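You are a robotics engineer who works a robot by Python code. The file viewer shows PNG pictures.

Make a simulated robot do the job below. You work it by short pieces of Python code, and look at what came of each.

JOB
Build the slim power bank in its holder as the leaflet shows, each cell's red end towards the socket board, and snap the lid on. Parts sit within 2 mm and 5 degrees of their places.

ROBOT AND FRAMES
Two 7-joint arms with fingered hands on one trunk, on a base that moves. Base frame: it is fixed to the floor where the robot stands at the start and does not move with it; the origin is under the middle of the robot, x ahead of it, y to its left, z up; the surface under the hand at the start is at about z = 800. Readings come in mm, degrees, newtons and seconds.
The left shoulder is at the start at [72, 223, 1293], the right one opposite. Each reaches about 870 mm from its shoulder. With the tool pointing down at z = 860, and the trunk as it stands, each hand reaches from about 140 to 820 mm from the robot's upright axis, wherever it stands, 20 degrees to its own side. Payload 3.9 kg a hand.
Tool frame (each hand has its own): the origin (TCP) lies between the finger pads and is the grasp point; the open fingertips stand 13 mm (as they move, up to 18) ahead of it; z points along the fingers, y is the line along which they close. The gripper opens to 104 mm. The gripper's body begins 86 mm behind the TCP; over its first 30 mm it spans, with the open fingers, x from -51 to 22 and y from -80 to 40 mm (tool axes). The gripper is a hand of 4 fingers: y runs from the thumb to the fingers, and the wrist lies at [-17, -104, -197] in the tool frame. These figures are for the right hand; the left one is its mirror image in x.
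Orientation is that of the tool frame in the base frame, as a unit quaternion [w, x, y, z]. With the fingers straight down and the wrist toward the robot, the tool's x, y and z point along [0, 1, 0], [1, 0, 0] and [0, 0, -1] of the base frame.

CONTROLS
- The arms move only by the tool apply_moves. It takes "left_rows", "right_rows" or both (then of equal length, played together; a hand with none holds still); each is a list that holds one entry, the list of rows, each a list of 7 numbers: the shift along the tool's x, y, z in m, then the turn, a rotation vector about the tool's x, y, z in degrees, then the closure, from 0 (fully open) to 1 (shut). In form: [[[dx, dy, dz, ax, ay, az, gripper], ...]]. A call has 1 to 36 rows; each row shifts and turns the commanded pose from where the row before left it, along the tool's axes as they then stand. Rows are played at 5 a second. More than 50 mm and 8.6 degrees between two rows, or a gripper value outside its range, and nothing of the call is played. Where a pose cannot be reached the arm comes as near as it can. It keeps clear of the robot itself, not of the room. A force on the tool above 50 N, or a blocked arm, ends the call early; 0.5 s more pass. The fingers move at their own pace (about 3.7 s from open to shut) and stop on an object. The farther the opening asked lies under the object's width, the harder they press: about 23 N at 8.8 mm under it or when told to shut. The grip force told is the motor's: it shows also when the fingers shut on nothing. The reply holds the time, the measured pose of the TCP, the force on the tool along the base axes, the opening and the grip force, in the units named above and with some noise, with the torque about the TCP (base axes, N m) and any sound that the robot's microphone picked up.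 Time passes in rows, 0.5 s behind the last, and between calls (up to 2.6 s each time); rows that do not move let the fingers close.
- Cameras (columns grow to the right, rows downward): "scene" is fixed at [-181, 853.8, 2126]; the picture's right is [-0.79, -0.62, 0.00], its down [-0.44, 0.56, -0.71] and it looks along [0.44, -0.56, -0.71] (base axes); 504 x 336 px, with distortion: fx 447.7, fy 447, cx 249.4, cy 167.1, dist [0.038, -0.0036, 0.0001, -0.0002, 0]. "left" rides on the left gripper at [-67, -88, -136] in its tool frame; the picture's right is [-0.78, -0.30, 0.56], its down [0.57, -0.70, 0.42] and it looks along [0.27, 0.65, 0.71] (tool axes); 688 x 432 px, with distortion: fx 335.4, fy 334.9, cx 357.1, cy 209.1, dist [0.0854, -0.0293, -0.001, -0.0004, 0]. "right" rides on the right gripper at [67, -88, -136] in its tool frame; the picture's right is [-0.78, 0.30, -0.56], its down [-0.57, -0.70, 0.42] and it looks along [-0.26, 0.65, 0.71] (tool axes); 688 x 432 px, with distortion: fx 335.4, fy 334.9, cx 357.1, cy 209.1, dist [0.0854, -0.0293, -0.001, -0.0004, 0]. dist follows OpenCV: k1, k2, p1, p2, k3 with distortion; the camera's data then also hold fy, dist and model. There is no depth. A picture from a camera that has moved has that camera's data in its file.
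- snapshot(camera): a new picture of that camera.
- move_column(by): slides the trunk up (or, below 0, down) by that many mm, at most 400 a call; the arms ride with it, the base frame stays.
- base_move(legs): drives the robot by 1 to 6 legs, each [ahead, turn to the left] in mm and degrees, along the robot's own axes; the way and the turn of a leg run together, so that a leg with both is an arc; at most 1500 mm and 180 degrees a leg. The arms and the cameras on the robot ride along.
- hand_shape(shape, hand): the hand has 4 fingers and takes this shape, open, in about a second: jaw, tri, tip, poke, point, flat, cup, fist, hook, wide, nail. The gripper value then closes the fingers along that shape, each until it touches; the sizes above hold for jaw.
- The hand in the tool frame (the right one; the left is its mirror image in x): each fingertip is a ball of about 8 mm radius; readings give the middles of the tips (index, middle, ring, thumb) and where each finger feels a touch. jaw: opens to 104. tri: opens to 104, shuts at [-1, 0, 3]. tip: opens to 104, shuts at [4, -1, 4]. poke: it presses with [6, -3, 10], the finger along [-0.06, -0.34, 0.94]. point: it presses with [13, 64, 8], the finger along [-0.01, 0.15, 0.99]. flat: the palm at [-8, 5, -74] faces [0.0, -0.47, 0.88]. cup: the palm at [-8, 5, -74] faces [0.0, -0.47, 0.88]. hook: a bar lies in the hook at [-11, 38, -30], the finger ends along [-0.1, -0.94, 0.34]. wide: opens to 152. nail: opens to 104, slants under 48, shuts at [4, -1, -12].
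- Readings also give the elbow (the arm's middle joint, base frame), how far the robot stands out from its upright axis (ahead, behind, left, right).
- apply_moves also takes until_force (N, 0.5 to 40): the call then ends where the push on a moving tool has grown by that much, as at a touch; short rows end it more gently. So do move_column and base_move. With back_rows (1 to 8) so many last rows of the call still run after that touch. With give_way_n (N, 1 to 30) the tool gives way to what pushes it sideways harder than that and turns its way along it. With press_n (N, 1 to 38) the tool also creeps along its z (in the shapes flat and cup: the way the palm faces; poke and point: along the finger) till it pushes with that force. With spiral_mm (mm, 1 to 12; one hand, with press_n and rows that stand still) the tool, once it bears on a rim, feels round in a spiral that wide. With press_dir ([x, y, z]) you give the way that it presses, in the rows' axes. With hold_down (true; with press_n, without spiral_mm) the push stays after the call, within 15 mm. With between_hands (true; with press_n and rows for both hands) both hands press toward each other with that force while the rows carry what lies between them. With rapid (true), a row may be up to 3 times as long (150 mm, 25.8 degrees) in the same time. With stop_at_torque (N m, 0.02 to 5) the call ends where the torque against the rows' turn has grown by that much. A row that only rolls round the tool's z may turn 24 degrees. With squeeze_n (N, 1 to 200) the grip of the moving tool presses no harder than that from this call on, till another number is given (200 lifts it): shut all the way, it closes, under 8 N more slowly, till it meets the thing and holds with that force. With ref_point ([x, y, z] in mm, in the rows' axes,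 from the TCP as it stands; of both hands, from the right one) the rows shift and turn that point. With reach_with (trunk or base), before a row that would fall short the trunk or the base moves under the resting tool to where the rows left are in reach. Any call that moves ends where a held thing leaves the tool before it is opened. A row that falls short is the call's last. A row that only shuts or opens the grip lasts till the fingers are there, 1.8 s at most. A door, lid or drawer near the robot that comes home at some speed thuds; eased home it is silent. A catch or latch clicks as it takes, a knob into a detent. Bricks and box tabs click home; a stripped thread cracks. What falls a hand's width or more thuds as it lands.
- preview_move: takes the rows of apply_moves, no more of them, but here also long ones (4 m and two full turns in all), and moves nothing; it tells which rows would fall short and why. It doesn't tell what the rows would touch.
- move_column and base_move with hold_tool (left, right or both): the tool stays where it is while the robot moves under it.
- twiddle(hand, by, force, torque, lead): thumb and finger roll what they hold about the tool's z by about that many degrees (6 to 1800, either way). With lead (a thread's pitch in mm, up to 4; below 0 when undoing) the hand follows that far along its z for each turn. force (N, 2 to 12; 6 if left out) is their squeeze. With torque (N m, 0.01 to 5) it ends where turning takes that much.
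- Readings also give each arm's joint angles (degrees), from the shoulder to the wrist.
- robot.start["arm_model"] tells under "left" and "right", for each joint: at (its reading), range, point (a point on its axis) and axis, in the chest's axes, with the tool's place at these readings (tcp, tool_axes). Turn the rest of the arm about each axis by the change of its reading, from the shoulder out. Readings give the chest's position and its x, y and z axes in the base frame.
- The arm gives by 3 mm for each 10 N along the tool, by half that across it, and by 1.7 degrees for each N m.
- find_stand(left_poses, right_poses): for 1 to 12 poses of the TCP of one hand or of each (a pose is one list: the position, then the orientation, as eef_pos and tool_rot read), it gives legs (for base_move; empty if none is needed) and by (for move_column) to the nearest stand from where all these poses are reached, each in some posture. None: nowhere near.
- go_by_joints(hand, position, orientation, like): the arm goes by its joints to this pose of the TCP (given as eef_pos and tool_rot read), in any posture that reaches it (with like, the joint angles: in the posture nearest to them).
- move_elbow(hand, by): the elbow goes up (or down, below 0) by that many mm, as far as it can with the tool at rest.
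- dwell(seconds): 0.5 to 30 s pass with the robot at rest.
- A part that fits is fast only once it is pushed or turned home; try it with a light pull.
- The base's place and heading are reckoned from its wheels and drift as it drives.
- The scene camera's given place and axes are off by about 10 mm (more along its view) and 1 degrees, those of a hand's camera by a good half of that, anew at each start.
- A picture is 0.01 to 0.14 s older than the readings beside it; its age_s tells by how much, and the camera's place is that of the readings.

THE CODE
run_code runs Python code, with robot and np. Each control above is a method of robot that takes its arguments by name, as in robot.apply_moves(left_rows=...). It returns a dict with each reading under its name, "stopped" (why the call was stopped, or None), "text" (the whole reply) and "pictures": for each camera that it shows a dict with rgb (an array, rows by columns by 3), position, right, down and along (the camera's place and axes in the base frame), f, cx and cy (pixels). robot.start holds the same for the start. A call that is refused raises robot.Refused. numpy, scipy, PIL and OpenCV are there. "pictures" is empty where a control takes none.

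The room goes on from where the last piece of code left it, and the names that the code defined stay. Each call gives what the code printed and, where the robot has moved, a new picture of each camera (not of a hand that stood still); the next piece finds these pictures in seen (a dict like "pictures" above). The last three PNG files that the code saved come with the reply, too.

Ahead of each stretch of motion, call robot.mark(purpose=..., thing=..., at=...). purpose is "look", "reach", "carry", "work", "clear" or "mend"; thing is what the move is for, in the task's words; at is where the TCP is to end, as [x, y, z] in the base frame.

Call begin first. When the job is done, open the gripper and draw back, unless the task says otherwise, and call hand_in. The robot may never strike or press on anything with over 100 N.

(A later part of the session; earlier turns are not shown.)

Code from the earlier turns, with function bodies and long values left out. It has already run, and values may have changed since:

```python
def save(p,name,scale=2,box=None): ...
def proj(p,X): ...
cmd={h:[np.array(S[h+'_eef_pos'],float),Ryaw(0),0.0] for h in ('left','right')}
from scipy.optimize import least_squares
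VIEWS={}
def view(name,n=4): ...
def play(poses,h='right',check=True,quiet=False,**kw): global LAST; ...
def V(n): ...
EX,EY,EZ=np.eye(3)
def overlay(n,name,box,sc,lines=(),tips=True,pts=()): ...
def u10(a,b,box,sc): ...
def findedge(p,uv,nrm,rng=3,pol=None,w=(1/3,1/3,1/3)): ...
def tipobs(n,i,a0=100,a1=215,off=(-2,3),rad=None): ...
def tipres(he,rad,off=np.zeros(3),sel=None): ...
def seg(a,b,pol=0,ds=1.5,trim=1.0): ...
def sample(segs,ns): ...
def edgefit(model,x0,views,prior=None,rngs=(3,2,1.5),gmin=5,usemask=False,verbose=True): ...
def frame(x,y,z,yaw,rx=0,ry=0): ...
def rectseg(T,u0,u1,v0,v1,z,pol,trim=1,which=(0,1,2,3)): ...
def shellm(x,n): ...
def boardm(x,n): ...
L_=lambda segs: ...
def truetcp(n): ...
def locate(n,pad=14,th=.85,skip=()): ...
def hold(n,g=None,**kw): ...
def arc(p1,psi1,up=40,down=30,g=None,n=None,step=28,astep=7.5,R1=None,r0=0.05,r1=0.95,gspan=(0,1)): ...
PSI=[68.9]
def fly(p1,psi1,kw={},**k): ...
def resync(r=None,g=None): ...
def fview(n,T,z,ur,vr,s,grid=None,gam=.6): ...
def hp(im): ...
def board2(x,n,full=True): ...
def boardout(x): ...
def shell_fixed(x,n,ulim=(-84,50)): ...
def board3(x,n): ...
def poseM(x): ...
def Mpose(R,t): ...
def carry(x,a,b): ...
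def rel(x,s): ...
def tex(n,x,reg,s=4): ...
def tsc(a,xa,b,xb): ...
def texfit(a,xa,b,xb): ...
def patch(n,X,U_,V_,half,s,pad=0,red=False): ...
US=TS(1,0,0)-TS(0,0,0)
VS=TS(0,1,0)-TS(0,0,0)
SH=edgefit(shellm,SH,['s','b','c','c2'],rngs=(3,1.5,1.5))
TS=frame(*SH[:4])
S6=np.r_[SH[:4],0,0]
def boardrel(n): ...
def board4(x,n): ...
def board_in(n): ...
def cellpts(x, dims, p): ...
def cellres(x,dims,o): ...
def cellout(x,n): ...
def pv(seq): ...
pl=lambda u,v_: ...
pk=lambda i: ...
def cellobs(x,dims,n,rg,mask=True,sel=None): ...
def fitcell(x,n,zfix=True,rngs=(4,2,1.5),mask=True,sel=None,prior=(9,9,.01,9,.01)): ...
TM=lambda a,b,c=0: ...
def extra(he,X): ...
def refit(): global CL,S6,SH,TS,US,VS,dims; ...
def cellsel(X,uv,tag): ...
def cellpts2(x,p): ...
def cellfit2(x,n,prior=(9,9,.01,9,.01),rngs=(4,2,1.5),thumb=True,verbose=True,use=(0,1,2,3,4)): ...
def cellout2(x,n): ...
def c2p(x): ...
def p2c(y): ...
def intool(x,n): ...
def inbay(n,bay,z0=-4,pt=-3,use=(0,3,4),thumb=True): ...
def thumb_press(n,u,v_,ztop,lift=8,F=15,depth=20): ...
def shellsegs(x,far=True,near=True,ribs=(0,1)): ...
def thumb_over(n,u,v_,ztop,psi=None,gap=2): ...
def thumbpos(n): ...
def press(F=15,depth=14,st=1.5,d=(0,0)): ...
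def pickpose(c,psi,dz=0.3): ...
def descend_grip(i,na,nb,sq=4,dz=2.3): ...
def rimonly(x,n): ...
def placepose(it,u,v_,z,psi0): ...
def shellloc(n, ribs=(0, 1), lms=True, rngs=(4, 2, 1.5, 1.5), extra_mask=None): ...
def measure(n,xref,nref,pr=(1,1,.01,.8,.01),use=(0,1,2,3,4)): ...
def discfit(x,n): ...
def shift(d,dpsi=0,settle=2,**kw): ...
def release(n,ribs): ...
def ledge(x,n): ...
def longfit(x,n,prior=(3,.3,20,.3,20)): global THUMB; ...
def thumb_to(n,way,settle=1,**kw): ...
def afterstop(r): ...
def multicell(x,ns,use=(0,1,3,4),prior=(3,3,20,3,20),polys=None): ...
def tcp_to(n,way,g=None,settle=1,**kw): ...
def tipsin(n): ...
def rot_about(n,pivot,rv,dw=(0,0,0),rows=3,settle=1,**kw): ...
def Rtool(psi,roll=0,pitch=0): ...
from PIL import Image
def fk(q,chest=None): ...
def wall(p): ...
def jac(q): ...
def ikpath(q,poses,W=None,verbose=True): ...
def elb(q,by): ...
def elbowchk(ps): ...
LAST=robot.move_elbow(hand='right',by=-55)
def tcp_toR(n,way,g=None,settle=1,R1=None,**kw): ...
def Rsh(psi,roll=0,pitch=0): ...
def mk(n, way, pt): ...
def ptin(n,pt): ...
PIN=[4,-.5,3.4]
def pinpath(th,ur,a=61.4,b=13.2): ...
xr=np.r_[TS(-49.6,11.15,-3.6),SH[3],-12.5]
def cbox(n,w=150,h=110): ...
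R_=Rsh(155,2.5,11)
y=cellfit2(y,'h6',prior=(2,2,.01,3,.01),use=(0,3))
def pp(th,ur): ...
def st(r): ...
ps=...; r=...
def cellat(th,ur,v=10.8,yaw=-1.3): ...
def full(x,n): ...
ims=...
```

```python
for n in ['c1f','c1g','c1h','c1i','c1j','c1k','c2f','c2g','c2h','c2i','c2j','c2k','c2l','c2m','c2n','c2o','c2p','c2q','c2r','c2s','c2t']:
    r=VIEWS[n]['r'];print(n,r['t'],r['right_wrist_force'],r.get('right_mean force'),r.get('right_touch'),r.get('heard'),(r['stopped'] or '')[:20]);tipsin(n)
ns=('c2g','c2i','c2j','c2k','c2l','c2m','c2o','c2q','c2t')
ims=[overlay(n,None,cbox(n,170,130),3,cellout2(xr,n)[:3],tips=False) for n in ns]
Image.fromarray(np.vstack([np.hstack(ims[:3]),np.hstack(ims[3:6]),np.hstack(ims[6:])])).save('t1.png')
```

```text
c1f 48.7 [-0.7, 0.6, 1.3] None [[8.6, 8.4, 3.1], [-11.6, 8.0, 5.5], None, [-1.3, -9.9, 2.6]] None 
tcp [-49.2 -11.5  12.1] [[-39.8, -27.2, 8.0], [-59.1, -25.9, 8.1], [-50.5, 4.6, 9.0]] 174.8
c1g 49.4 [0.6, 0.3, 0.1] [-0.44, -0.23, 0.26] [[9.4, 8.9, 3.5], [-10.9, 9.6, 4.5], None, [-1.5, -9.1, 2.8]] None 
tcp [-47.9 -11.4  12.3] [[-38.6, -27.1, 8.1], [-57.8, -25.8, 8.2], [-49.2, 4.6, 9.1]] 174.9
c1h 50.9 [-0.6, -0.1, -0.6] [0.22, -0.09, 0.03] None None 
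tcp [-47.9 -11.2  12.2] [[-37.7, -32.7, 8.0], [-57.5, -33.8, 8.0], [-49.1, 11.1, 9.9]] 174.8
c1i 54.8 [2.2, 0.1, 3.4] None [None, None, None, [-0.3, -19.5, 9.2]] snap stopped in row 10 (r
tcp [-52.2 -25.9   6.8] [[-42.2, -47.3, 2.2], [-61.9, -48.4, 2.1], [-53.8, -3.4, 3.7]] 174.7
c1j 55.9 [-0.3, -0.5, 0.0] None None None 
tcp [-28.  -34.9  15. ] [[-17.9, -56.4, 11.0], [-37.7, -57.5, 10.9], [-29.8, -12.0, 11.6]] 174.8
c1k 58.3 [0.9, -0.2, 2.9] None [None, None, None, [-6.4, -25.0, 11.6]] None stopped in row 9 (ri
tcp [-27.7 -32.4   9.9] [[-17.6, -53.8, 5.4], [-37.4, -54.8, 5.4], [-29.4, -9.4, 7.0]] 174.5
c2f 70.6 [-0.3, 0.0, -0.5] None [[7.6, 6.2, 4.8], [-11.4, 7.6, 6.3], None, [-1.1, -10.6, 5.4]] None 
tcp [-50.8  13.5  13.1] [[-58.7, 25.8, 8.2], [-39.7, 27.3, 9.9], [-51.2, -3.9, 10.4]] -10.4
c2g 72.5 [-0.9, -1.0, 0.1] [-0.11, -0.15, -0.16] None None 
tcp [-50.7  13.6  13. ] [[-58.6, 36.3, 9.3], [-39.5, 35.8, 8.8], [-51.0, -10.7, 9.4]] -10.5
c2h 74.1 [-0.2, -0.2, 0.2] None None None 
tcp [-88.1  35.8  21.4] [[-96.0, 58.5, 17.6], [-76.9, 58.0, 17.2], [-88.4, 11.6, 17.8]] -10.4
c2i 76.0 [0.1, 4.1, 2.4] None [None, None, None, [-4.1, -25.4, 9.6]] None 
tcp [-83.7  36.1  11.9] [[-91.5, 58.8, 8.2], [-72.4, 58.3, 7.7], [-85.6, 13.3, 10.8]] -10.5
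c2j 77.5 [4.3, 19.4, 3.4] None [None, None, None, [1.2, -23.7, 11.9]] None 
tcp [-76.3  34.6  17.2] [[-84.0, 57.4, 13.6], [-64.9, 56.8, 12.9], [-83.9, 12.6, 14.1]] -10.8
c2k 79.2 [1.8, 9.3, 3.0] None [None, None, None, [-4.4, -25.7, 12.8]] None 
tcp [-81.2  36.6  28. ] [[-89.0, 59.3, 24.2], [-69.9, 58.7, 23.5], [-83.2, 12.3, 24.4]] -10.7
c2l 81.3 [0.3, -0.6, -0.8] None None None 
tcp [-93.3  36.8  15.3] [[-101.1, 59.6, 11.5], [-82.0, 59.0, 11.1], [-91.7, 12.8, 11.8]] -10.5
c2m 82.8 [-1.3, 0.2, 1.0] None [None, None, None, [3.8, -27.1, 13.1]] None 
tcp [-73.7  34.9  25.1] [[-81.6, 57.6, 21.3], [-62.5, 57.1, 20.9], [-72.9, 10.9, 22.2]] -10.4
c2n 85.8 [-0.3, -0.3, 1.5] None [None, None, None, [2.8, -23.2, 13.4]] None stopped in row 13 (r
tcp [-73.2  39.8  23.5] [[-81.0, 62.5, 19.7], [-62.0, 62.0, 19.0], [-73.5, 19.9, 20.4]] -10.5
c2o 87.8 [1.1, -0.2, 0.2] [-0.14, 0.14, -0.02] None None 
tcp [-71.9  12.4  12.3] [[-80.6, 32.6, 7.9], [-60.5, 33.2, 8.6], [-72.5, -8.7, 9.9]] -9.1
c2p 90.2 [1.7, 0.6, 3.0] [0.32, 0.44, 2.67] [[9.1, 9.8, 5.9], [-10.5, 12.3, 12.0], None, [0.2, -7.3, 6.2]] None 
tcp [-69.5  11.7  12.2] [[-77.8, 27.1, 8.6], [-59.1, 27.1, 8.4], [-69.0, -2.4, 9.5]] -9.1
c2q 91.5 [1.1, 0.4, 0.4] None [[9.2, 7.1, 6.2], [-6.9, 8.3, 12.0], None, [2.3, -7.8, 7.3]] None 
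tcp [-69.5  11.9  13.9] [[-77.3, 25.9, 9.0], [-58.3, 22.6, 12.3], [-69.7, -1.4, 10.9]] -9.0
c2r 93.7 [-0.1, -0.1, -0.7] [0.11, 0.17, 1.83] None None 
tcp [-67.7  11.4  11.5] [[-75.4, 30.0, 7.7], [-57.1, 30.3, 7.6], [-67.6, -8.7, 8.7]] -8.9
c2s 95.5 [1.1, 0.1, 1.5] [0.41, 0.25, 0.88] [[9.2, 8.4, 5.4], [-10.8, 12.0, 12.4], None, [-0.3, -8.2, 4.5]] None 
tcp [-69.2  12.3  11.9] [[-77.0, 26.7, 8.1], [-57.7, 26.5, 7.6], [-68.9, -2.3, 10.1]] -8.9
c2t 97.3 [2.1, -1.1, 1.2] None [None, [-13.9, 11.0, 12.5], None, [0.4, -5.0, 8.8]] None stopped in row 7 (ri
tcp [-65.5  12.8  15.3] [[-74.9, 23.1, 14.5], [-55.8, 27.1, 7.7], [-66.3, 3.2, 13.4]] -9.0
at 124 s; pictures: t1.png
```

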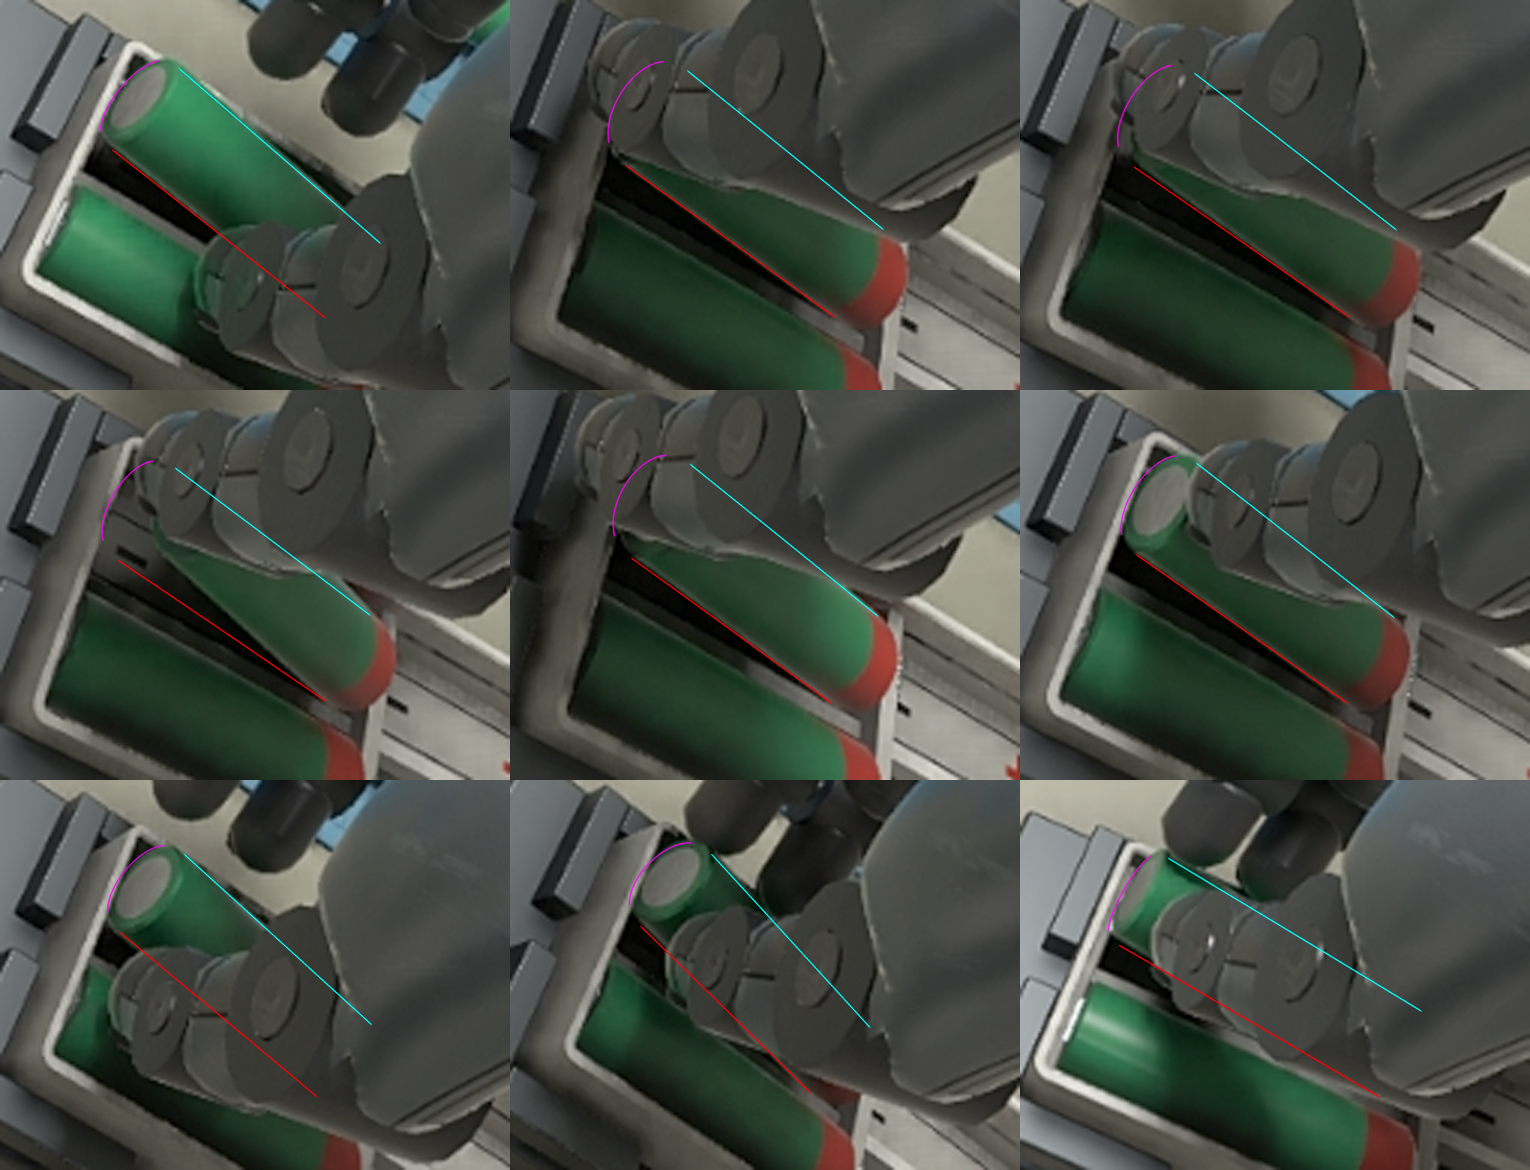

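```python
R_=Rsh(155,2.5,9)
way=[((-87,14,22),Rsh(155,2.5,22),.9),((-82,13.6,20.5),Rsh(155,2.5,17),.82),((-78,13.2,17.5),Rsh(155,2.5,12),.82),((-76.3,13,13),R_,.82),((-76.0,13.2,9.5),R_,.82),((-76.0,13.8,7),R_,.82),((-76.0,14.0,5.9),R_,.82)]
ps=mk('h2b',way,PIN)
robot.mark(purpose='mend',thing='tilted cell (pinch its raised end firmly)',at=ps[-1][0].tolist())
r=play(ps+ps[-1:],quiet=True);st(r)
view('h9',2);shellloc('h9',ribs=(1,));tipsin('h9');q=ptin('h9',PIN)
if q[2]<6.6:
    r=hold(1,1.0,quiet=True,squeeze_n=10);st(r)
    view('h10',2);shellloc('h10',ribs=(1,));tipsin('h10');q=ptin('h10',PIN)
    overlay('h10','t.png',(230,170,430,350),6,full(cellat(12.4,-19.2),'h10'),tips=False);
```

```text
125.8 15.8 0.0 [[10.4, 15.0, 10.2], None, None, None] [[8.0, 17.5, 3.9], [-11.4, 17.1, 4.5], [-0.4, -17.6, 2.0]] [0.1, 0.1, 3.7] None None
h9 edges 339 ['p3', 'p4', 'n3', 'n4'] rms 0.27 DV [ 0.08  0.03 -0.08] [ 0.85  0.89 -0.55] tcp [417.24  59.32 842.37] -cmd [-1.5  1.2  1.8]
tcp [-80.9  13.8  11.4] [[-78.8, -5.0, 6.4], [-97.2, 0.7, 8.9], [-76.7, 30.9, 9.4]] 154.6
pt [-77.53  13.34   7.42]
at 126 s; pictures: scene, right
```

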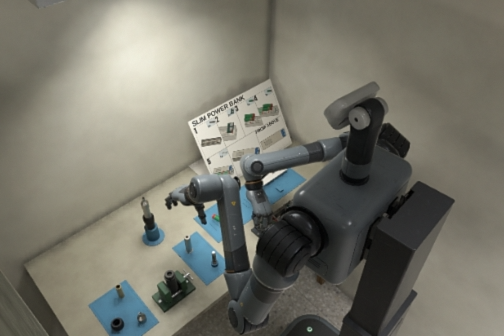

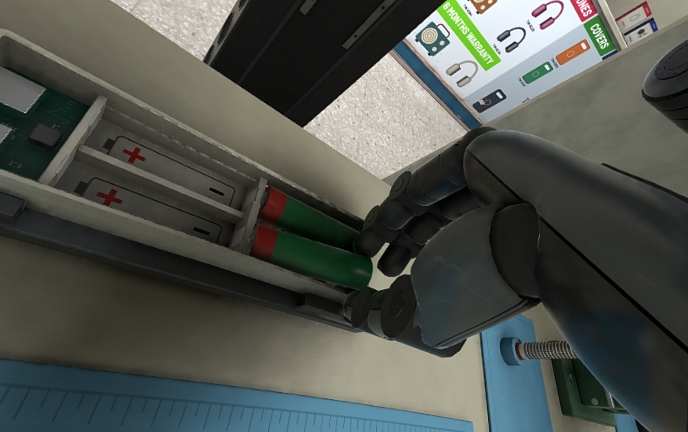

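```python
R_=Rsh(155,3,9)
ps=mk('h9',[((-76.6,15.2,7.3),R_,.82),((-76.6,15.2,6.2),R_,.82),((-76.6,14.8,5.9),R_,1.0)],PIN)
r=play(ps,quiet=True,squeeze_n=10);st(r)
view('h10',2);shellloc('h10',ribs=(1,));tipsin('h10');q=ptin('h10',PIN)
overlay('h10','t.png',(230,170,430,350),6,full(cellat(12.4,-19.2),'h10'),tips=False);
```

```text
127.7 2.9 9.8 [[8.2, 14.6, 7.3], None, None, [0.1, -3.2, 6.3]] [[7.8, 19.0, 4.2], [-10.9, 3.3, 2.1], [-0.9, -8.1, 3.3]] [1.4, -0.8, 5.9] None None
h10 edges 341 ['p3', 'p4', 'n3', 'n4'] rms 0.29 DV [ 0.14  0.09 -0.13] [ 0.14  0.29 -0.98] tcp [420.14  57.97 842.36] -cmd [0.1 1.  3.3]
tcp [-80.1  16.9  11.4] [[-78.6, -3.3, 5.9], [-91.6, 16.8, 11.1], [-79.2, 25.1, 8.3]] 154.5
pt [-76.66  16.45   7.41]
at 128 s; pictures: scene, right, t.png
```

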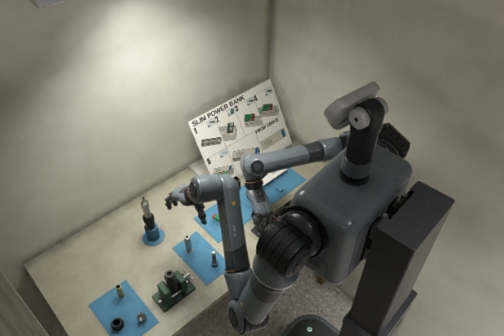

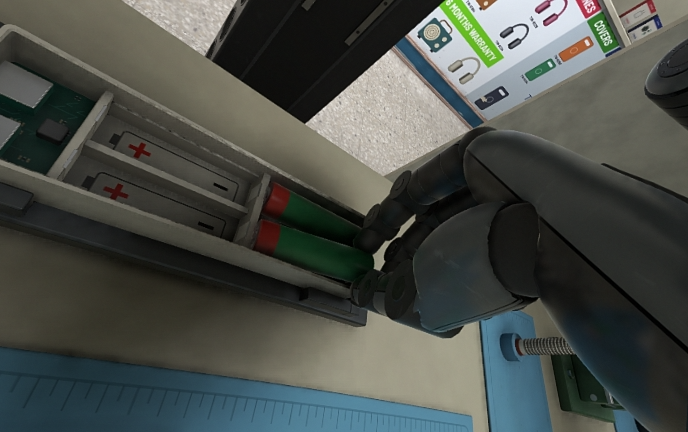

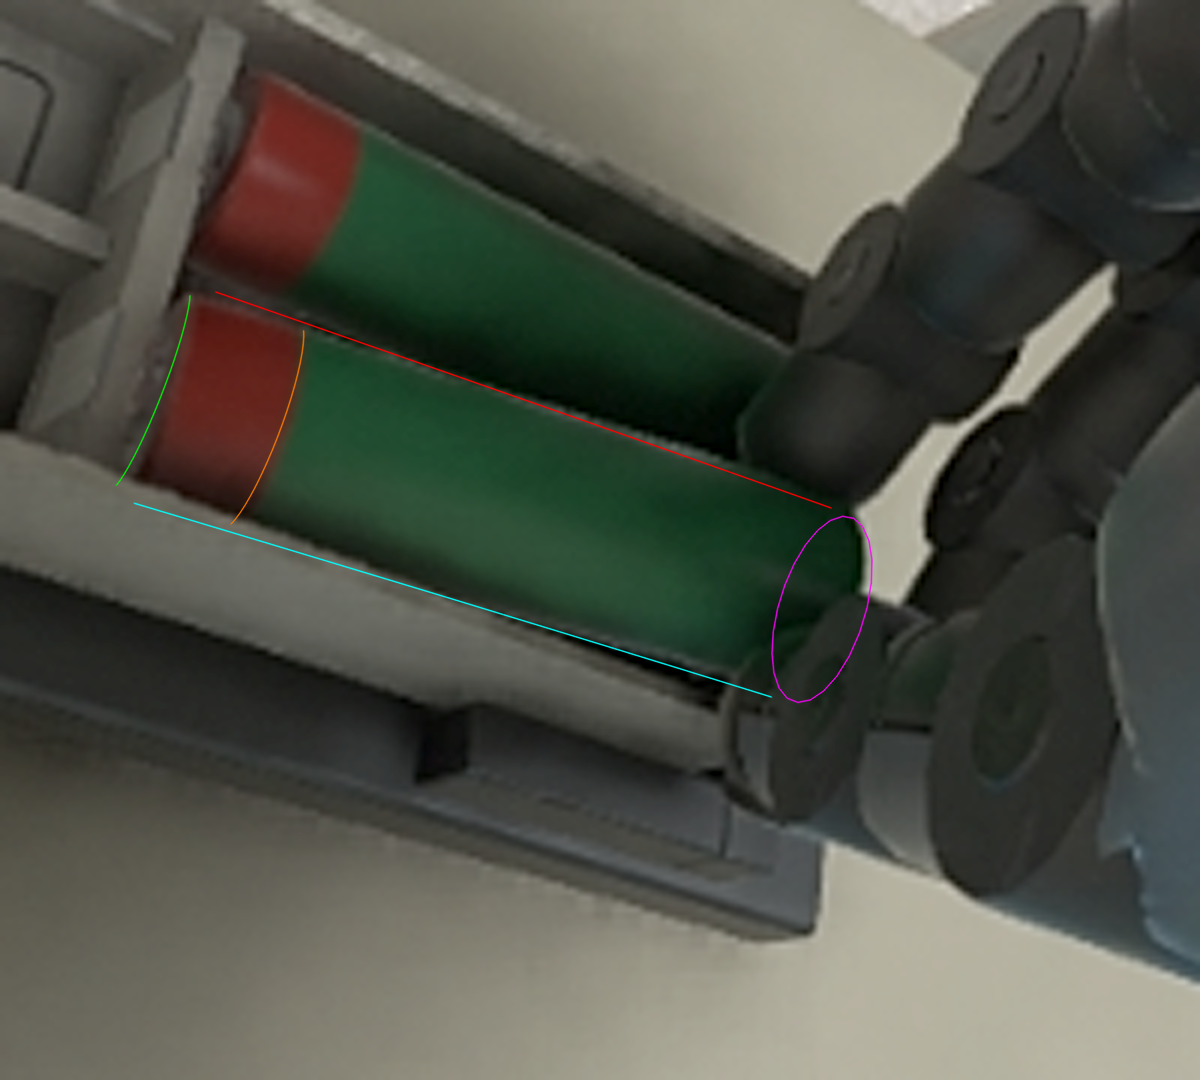

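```python
robot.mark(purpose='mend',thing='tilted cell (lift its end)',at=TS(-79,16,16).tolist())
ims=[]
for i,d in enumerate(([.4,.5,3.3],[.6,0,2.0])):
    r=shift(d,settle=2);st(r);n='h1%d'%(i+1)
    view(n,2);shellloc(n,ribs=(1,));tipsin(n);q=ptin(n,PIN)
    ims.append(overlay(n,None,(250,190,410,340),5,full(cellat(12.4,-19.2),n),tips=False))
Image.fromarray(np.hstack(ims)).save('t.png')
```

```text
t 128.6 F [0.1, 0.82, 1.14] w 2.5 [[6.8, 13.7, 6.2], None, None, [0.1, -1.9, 5.3]] None None
128.6 2.5 10.0 [[6.8, 13.7, 6.2], None, None, [0.1, -1.9, 5.3]] [[7.8, 19.0, 4.2], [-10.9, 3.3, 2.1], [-0.9, -8.1, 3.3]] [-1.7, 0.7, 1.4] None None
h11 edges 342 ['p3', 'p4', 'n3', 'n4'] rms 0.28 DV [ 0.11  0.08 -0.12] [-0.66  0.64 -0.94] tcp [420.05  57.65 842.97] -cmd [-0.4  1.1  0.6]
tcp [-79.7  16.9  12. ] [[-78.3, -3.3, 6.5], [-91.3, 16.8, 11.7], [-78.8, 25.1, 9.0]] 154.6
pt [-76.32  16.43   8.01]
t 129.3 F [-0.33, -0.1, -0.29] w 2.5 [[7.4, 14.3, 6.4], None, None, [-0.5, -2.1, 5.0]] None None
129.3 2.5 10.0 [[7.4, 14.3, 6.4], None, None, [-0.5, -2.1, 5.0]] [[7.8, 19.0, 4.2], [-10.9, 3.3, 2.1], [-1.5, -7.1, 2.9]] [0.3, 0.3, -1.0] None None
h12 edges 333 ['p3', 'p4', 'n3', 'n4'] rms 0.26 DV [-0.03  0.06  0.06] [-0.04  0.17 -0.54] tcp [419.82  57.58 844.79] -cmd [-0.5  1.6  0.4]
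tcp [-79.6  16.7  13.8] [[-78.2, -3.5, 8.3], [-91.2, 16.6, 13.5], [-79.5, 24.0, 11.3]] 154.7
pt [-76.22  16.22   9.83]
at 129 s; pictures: scene, t.png
```

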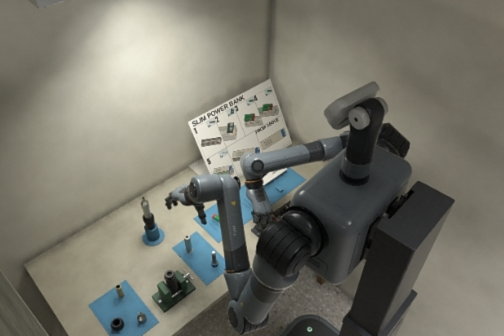

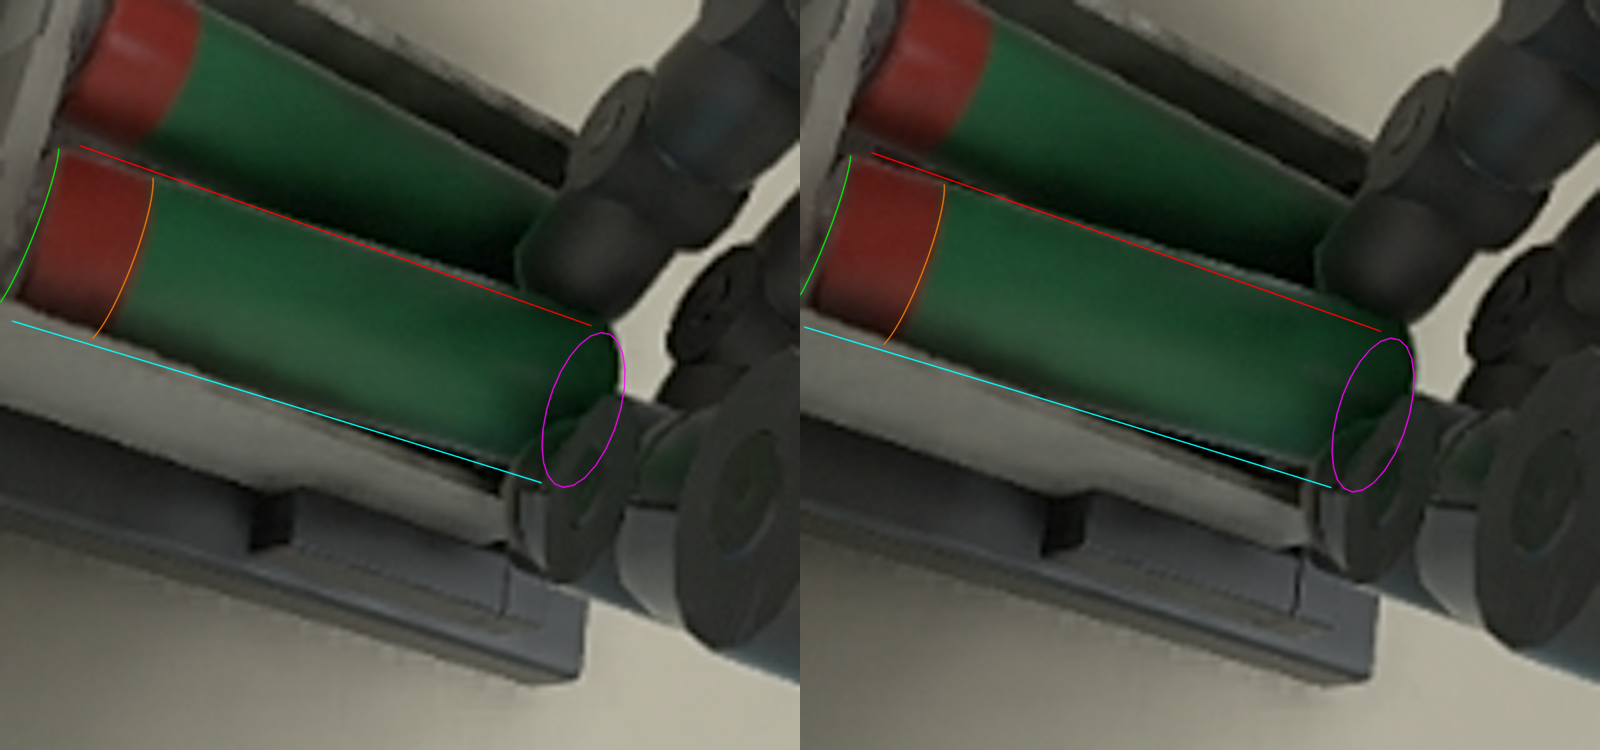

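```python
PT=[3.3,5.7,3.6];q0=ptin('h12',PT)
b0=np.array(pinpath(14,-19.6,64,13.9))
def pp(th,ur): 
    q=q0+np.array(pinpath(th,ur,64,13.9))-b0;q[1]=min(11.6,q0[1]+(th-14)*.15);return q
robot.mark(purpose='mend',thing='tilted cell (draw it out onto the end rim)',at=TS(-98,16,26).tolist())
ps=mk('h12',[(pp(th,ur),Rsh(155,3,th-5),1.0) for th,ur in ((17,-20.2),(20.5,-21.3),(23.5,-25),(26,-31),(28,-37.5),(29.3,-43.5),(28,-45.5),(28,-45.5))],PT)
if elbowchk(ps)>85:
    r=play(ps,quiet=True);st(r)
    if r['stopped']: resync()
    view('h13',2);shellloc('h13',ribs=(1,));tipsin('h13');ptin('h13',PT)
    overlay('h13','t.png',(200,170,430,350),5,full(cellat(28,-45.5,11.15,0),'h13'),tips=False);
```

```text
pt [-78.64  10.46   9.71]
min wall 121 end q [  28.   40.  -49.  105.   92.  -83. -115.]
131.1 1.5 9.9 [[7.2, 13.5, 5.8], None, None, [0.0, -2.5, 5.0]] [[7.5, 18.4, 4.1], [-10.9, 3.3, 2.1], [0.2, -8.3, 2.1]] [-1.4, -0.3, -0.5] None None
h13 edges 269 ['p1', 'p3', 'p4', 'n3', 'n4'] rms 0.35 DV [ 0.02  0.08 -0.06] [-0.19  1.08 -0.98] tcp [423.86  73.67 858.89] -cmd [-0.2  2.   1.1]
tcp [-96.2  18.1  27.9] [[-96.2, -1.4, 22.4], [-107.4, 18.0, 30.5], [-94.6, 26.1, 25.4]] 155.1
pt [-96.21  11.88  23.69]
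at 131 s; pictures: scene, right, t.png
```

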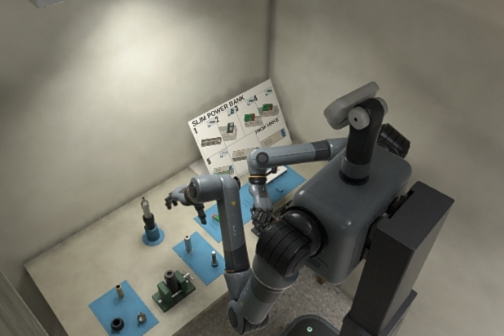

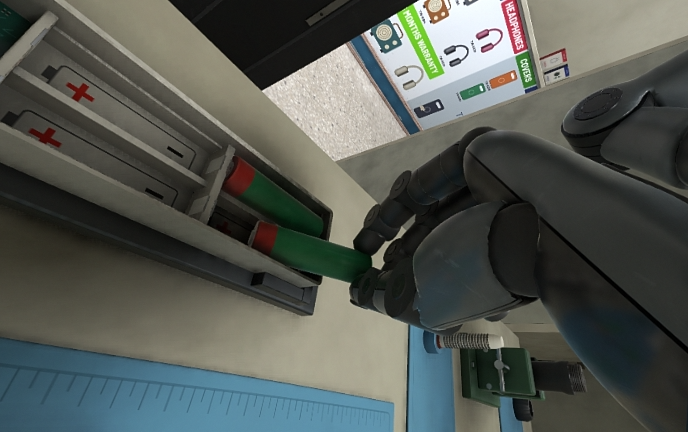

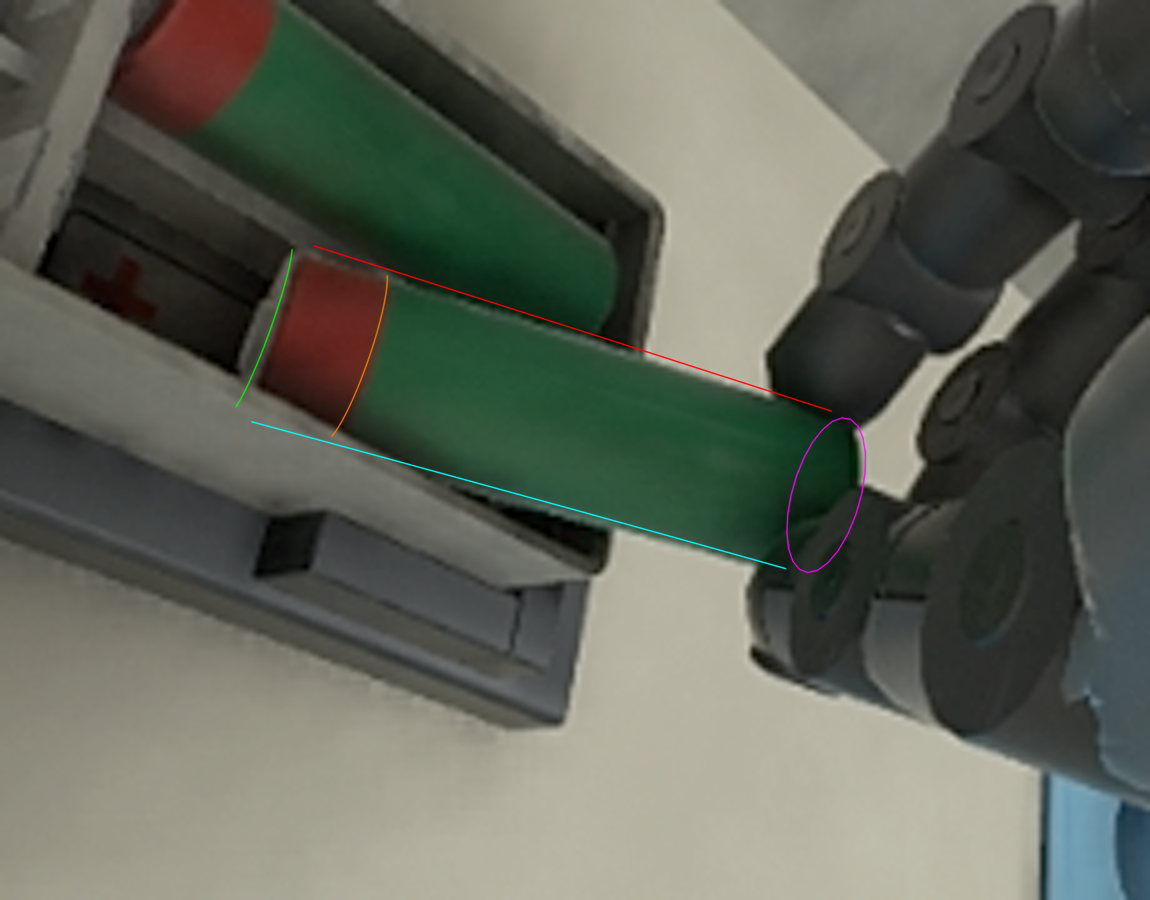

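```python
q=ptin('h13',PT);R_=Rsh(155,3,24)
ps=mk('h13',[(q+[-2,0,.8],R_,1.0),(q+[-2.5,-.2,-.5],R_,1.0),(q+[-2.5,-.2,-.5],R_,1.0),(q+[-2.5,-.2,-.5],R_,.78)],PT)
r=play(ps,quiet=True);st(r)
if r['stopped']: resync()
view('h14');shellloc('h14',ribs=(1,));tipsin('h14');ptin('h14',PT)
def leanfit(n,ur=-49,v=11.5,yaw=0,use=(0,3,4)):
    # the cell leaning on the end rim, red end on the floor
    p=V(n);mkx=lambda y:cellat(np.degrees(np.arctan2(19.75,84.3+y[0])),*y);y=np.array([ur,v,yaw],float);pg={'rgb':255*(p['rgb']/255.)**.6}
    for rg in (4,2.5,1.5):
        x=mkx(y);X,Tn,tag=cellpts2(x,p);uv=proj(p,X);d=proj(p,X+.1*Tn)-uv;d/=np.linalg.norm(d,axis=1)[:,None];N=np.c_[d[:,1],-d[:,0]]
        N*=np.sign(((proj(p,x[:3])-uv)*N).sum(1))[:,None]
        e,g=findedge(pg,uv,N,rg);e2,g2=findedge(p,uv,N,rg,1,w=(-.5,.5,0));e[tag==3]=e2[tag==3];g[tag==3]=g2[tag==3]
        ok=(g>3)&np.isin(tag,use)&(uv[:,0]<346)&~((tag==4)&(X[:,2]<SH[2]+1))
        y=least_squares(lambda y:((proj(p,cellpts2(mkx(y),p)[0])-e)*N).sum(1)[ok],y,loss='soft_l1',f_scale=.4).x
    print('lean',y.round(2),rel(c2p(mkx(y)),S6).round(2));return mkx(y)
xl=leanfit('h14')
overlay('h14','t.png',(200,170,430,350),5,full(xl,'h14'),tips=False);
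```

```text
pt [-96.21  11.88  23.69]
133.2 25.7 0.0 None [[8.9, 19.7, 3.6], [-11.8, 19.7, 3.6], [-0.4, -20.0, 3.7]] [-1.2, 0.0, -0.5] None None
h14 edges 282 ['p1', 'p3', 'p4', 'n3', 'n4'] rms 0.35 DV [ 0.07 -0.07 -0.11] [-0.6   0.31  0.34] tcp [424.69  75.22 858.29] -cmd [0.5 1.1 1. ]
tcp [-97.8  18.6  27.3] [[-96.8, -2.5, 21.7], [-114.9, 3.1, 30.1], [-94.3, 38.2, 22.8]] 155.1
pt [-97.94  12.45  23.09]
lean [-13.39  15.73   5.02] [-42.98  15.73  -2.06   5.02   0.    15.56]
at 133 s; pictures: scene, right, t.png
```

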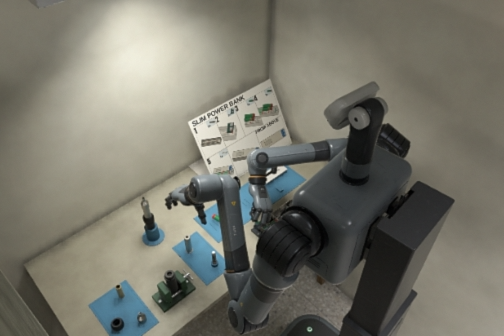

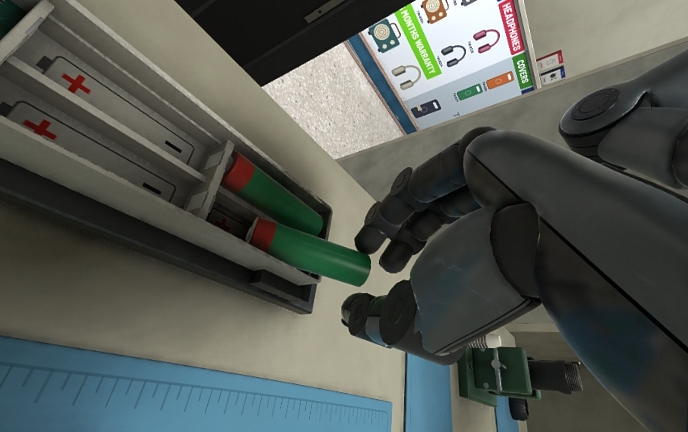

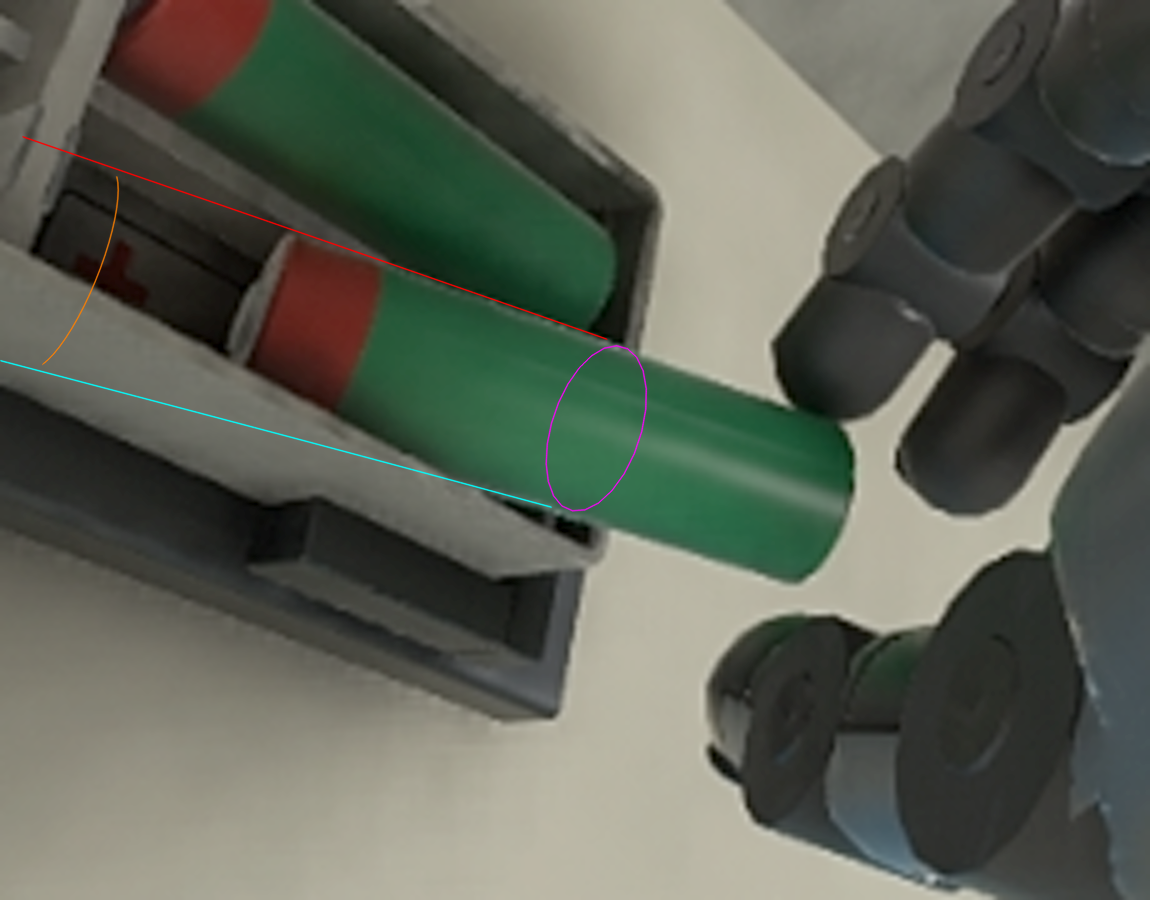

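```python
def leanfit(n,ur=-49,v=11.8,yaw=-1,use=(0,3,4)):
    p=V(n);mkx=lambda y:cellat(np.degrees(np.arctan2(19.75,84.3+y[0])),*y);y=np.array([ur,v,yaw],float);y0=y.copy();pg={'rgb':255*(p['rgb']/255.)**.6}
    for rg in (4,2.5,1.5):
        x=mkx(y);X,Tn,tag=cellpts2(x,p);uv=proj(p,X);d=proj(p,X+.1*Tn)-uv;d/=np.linalg.norm(d,axis=1)[:,None];N=np.c_[d[:,1],-d[:,0]]
        N*=np.sign(((proj(p,x[:3])-uv)*N).sum(1))[:,None]
        e,g=findedge(pg,uv,N,rg);e2,g2=findedge(p,uv,N,rg,1,w=(-.5,.5,0));e[tag==3]=e2[tag==3];g[tag==3]=g2[tag==3]
        ok=(g>3)&np.isin(tag,use)&(uv[:,0]<352)&~((tag==4)&(X[:,2]<SH[2]+1))
        s=least_squares(lambda y:np.r_[((proj(p,cellpts2(mkx(y),p)[0])-e)*N).sum(1)[ok],(y-y0)/3],y,loss='soft_l1',f_scale=.4);y=s.x
        print([int((ok&(tag==k)).sum()) for k in range(5)],y.round(2),s.fun.std().round(2))
    print('lean',y.round(2),rel(c2p(mkx(y)),S6).round(2));return mkx(y)
xl=leanfit('h14',-47)
overlay('h14','t.png',(200,170,430,350),5,full(xl,'h14'),tips=False);
```

```text
[33, 0, 0, 17, 18] [-45.2   12.59  -1.84] 0.72
[33, 0, 0, 16, 18] [-45.18  12.59  -1.59] 0.54
[32, 0, 0, 16, 18] [-45.17  12.63  -1.41] 0.42
lean [-45.17  12.63  -1.41] [-70.75  12.63   3.35  -1.41   0.    26.78]
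at 133 s; pictures: t.png
```

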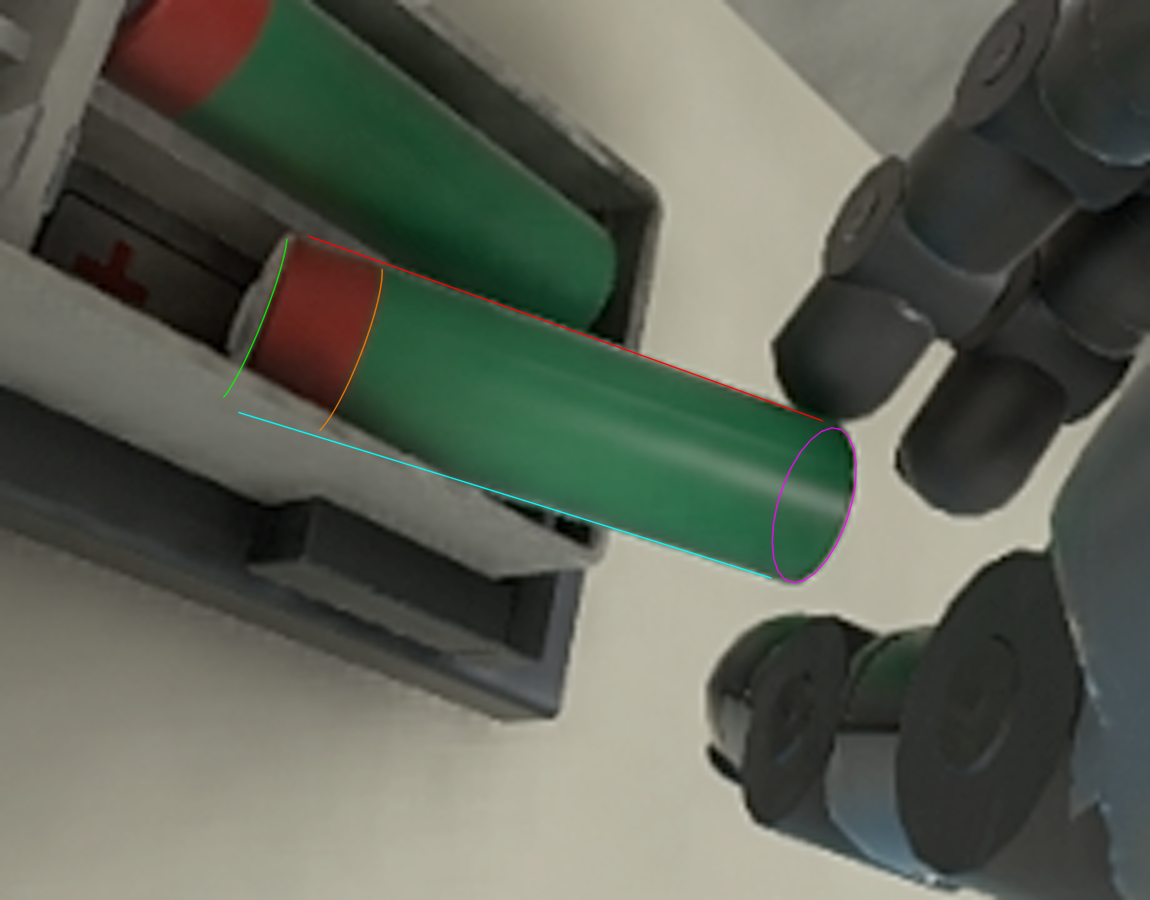

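```python
PC=[0,-.3,3.5]
ql=rel(c2p(xl),S6);t_=np.radians(ql[5])
sd=lambda s,d,v:(ql[0]+s*np.cos(t_)+d*np.sin(t_),v,ql[2]-s*np.sin(t_)+d*np.cos(t_))
R_=Rsh(169.6,-1.5,26.8)
way=[(sd(-35,6,16.3),Rsh(160,2,25),.78),(sd(-33,6,14.3),Rsh(166,0,26),.78),(sd(-26,6,13.2),R_,.79),(sd(-17,5.5,13),R_,.8),(sd(-10,5,12.8),R_,.82),(sd(-6,4.8,12.7),R_,.82),(sd(-4.5,4.7,12.7),R_,.82)]
ps=mk('h14',way,PC)
robot.mark(purpose='mend',thing='cell (grip its middle)',at=ps[-1][0].tolist())
if elbowchk(ps)>85:
    r=play(ps+ps[-1:],quiet=True);st(r);PSI[0]=169.6
    view('h15');shellloc('h15',ribs=(1,));tipsin('h15');ptin('h15',PC);print(np.round(way[-1][0],1),LAST['right_elbow'])
    xl=leanfit('h15',-45.2,12.6,-1.4,use=(0,3))
    overlay('h15','t.png',(220,170,450,370),5,full(xl,'h15'),tips=False);
```

```text
min wall 127 end q [  29.   41.  -51.  101.   94.  -89. -132.]
135.1 19.8 0.0 [[11.9, 16.1, 12.2], None, None, None] [[8.2, 15.7, 3.0], [-10.8, 17.2, 2.9], [-0.8, -18.2, 3.0]] [-0.6, -0.4, 4.0] None None
h15 edges 279 ['p4'] rms 0.26 DV [0.06 0.1  0.01] [ 0.06 -0.93  0.12] tcp [414.74  50.23 844.15] -cmd [0.9 1.5 1.5]
tcp [-71.6  12.8  13.2] [[-65.8, -3.2, 7.3], [-82.7, -4.1, 16.1], [-73.4, 31.0, 10.3]] 170.0
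pt [-73.14  13.03  10.07]
[-72.6  12.7   9.6] [237.1, -256.2, 1102.2]
[13, 0, 0, 1, 0] [-40.79  12.28  -0.23] 0.36
[15, 0, 0, 14, 0] [-41.32  12.12  -0.28] 0.41
[15, 0, 0, 14, 0] [-41.32  12.1   -0.15] 0.39
lean [-41.32  12.1   -0.15] [-67.73  12.1    2.4   -0.15   0.    24.68]
at 135 s; pictures: scene, right, t.png
```

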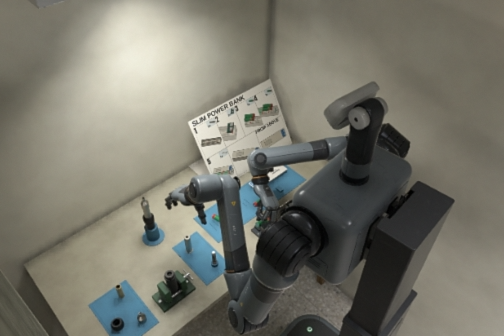

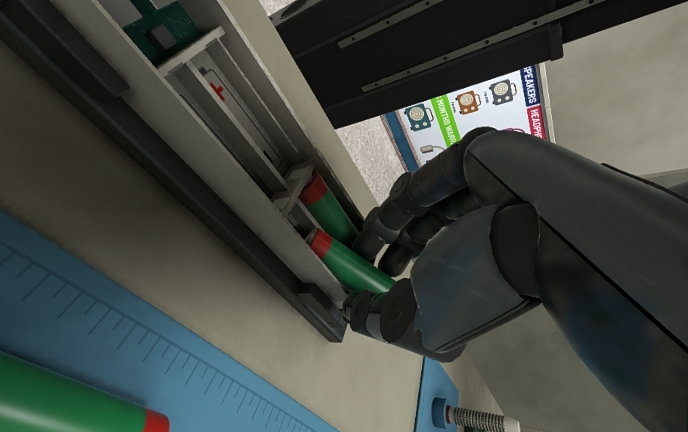

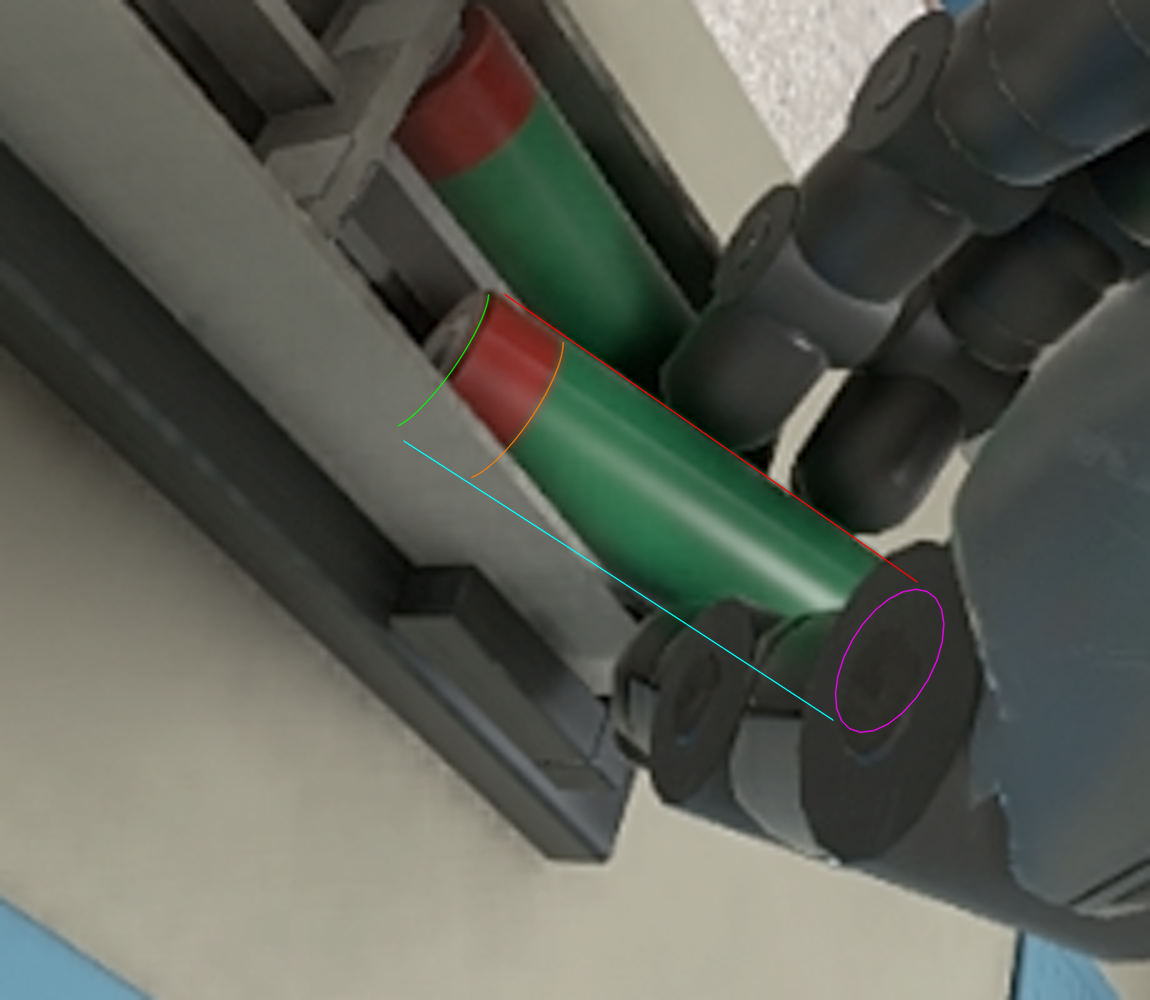

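```python
view('h15b',2);shellloc('h15b',ribs=(1,));xl=leanfit('h15b',-41.3,12.1,-.2,use=(0,3));ql=rel(c2p(xl),S6)
if ql[0]<-66.5:
    p,R,g=cmd['right'];R_=Rsh(170.2,-2,25);p=p+R@np.array(PC)-R_@np.array(PC)+1.3*US-.5*VS+.7*EZ
    r=play([(p,R_,g),(p,R_,1.0)],quiet=True,squeeze_n=10);st(r);PSI[0]=170.2
    view('h16',2);shellloc('h16',ribs=(1,));tipsin('h16');ptin('h16',PC)
    xl=leanfit('h16',-41.3,12.1,-.2,use=(0,3));print(intool(xl,'h16'))
    overlay('h16','t.png',(220,170,450,370),5,full(xl,'h16'),tips=False);
```

```text
h15b edges 278 ['p4'] rms 0.26 DV [0.06 0.1  0.01] [ 0.07 -0.94  0.12] tcp [414.76  50.22 844.15] -cmd [0.9 1.5 1.5]
[15, 0, 0, 14, 0] [-41.28  12.04   0.13] 0.33
[15, 0, 0, 14, 0] [-41.27  12.05   0.1 ] 0.34
[14, 0, 0, 14, 0] [-41.27  12.02   0.27] 0.21
lean [-41.27  12.02   0.27] [-67.7   12.02   2.39   0.27  -0.    24.66]
136.7 12.7 10.1 [[7.7, 8.3, 6.3], [-11.0, 8.2, 5.4], None, [0.2, -9.3, 3.8]] [[7.8, 12.7, 4.8], [-11.4, 12.7, 3.1], [0.6, -14.3, 1.7]] [1.0, -0.2, 0.9] None None
h16 edges 288 ['p4'] rms 0.26 DV [0.04 0.03 0.02] [-0.85  0.69  0.29] tcp [413.37  49.32 844.42] -cmd [0.2 1.7 1. ]
tcp [-70.4  11.6  13.5] [[-65.4, -1.4, 6.3], [-82.0, -1.0, 16.0], [-70.7, 25.8, 11.1]] 171.0
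pt [-71.92  11.77  10.29]
[15, 0, 0, 14, 0] [-41.97  11.76  -0.28] 0.3
[14, 0, 0, 14, 0] [-41.95  11.81  -0.44] 0.25
[14, 0, 0, 14, 0] [-41.95  11.82  -0.48] 0.25
lean [-41.95  11.82  -0.48] [-68.24  11.82   2.55  -0.48   0.    25.  ]
[ 6.622 -0.627  8.936  1.    -0.006 -0.002]
at 137 s; pictures: scene, right, t.png
```

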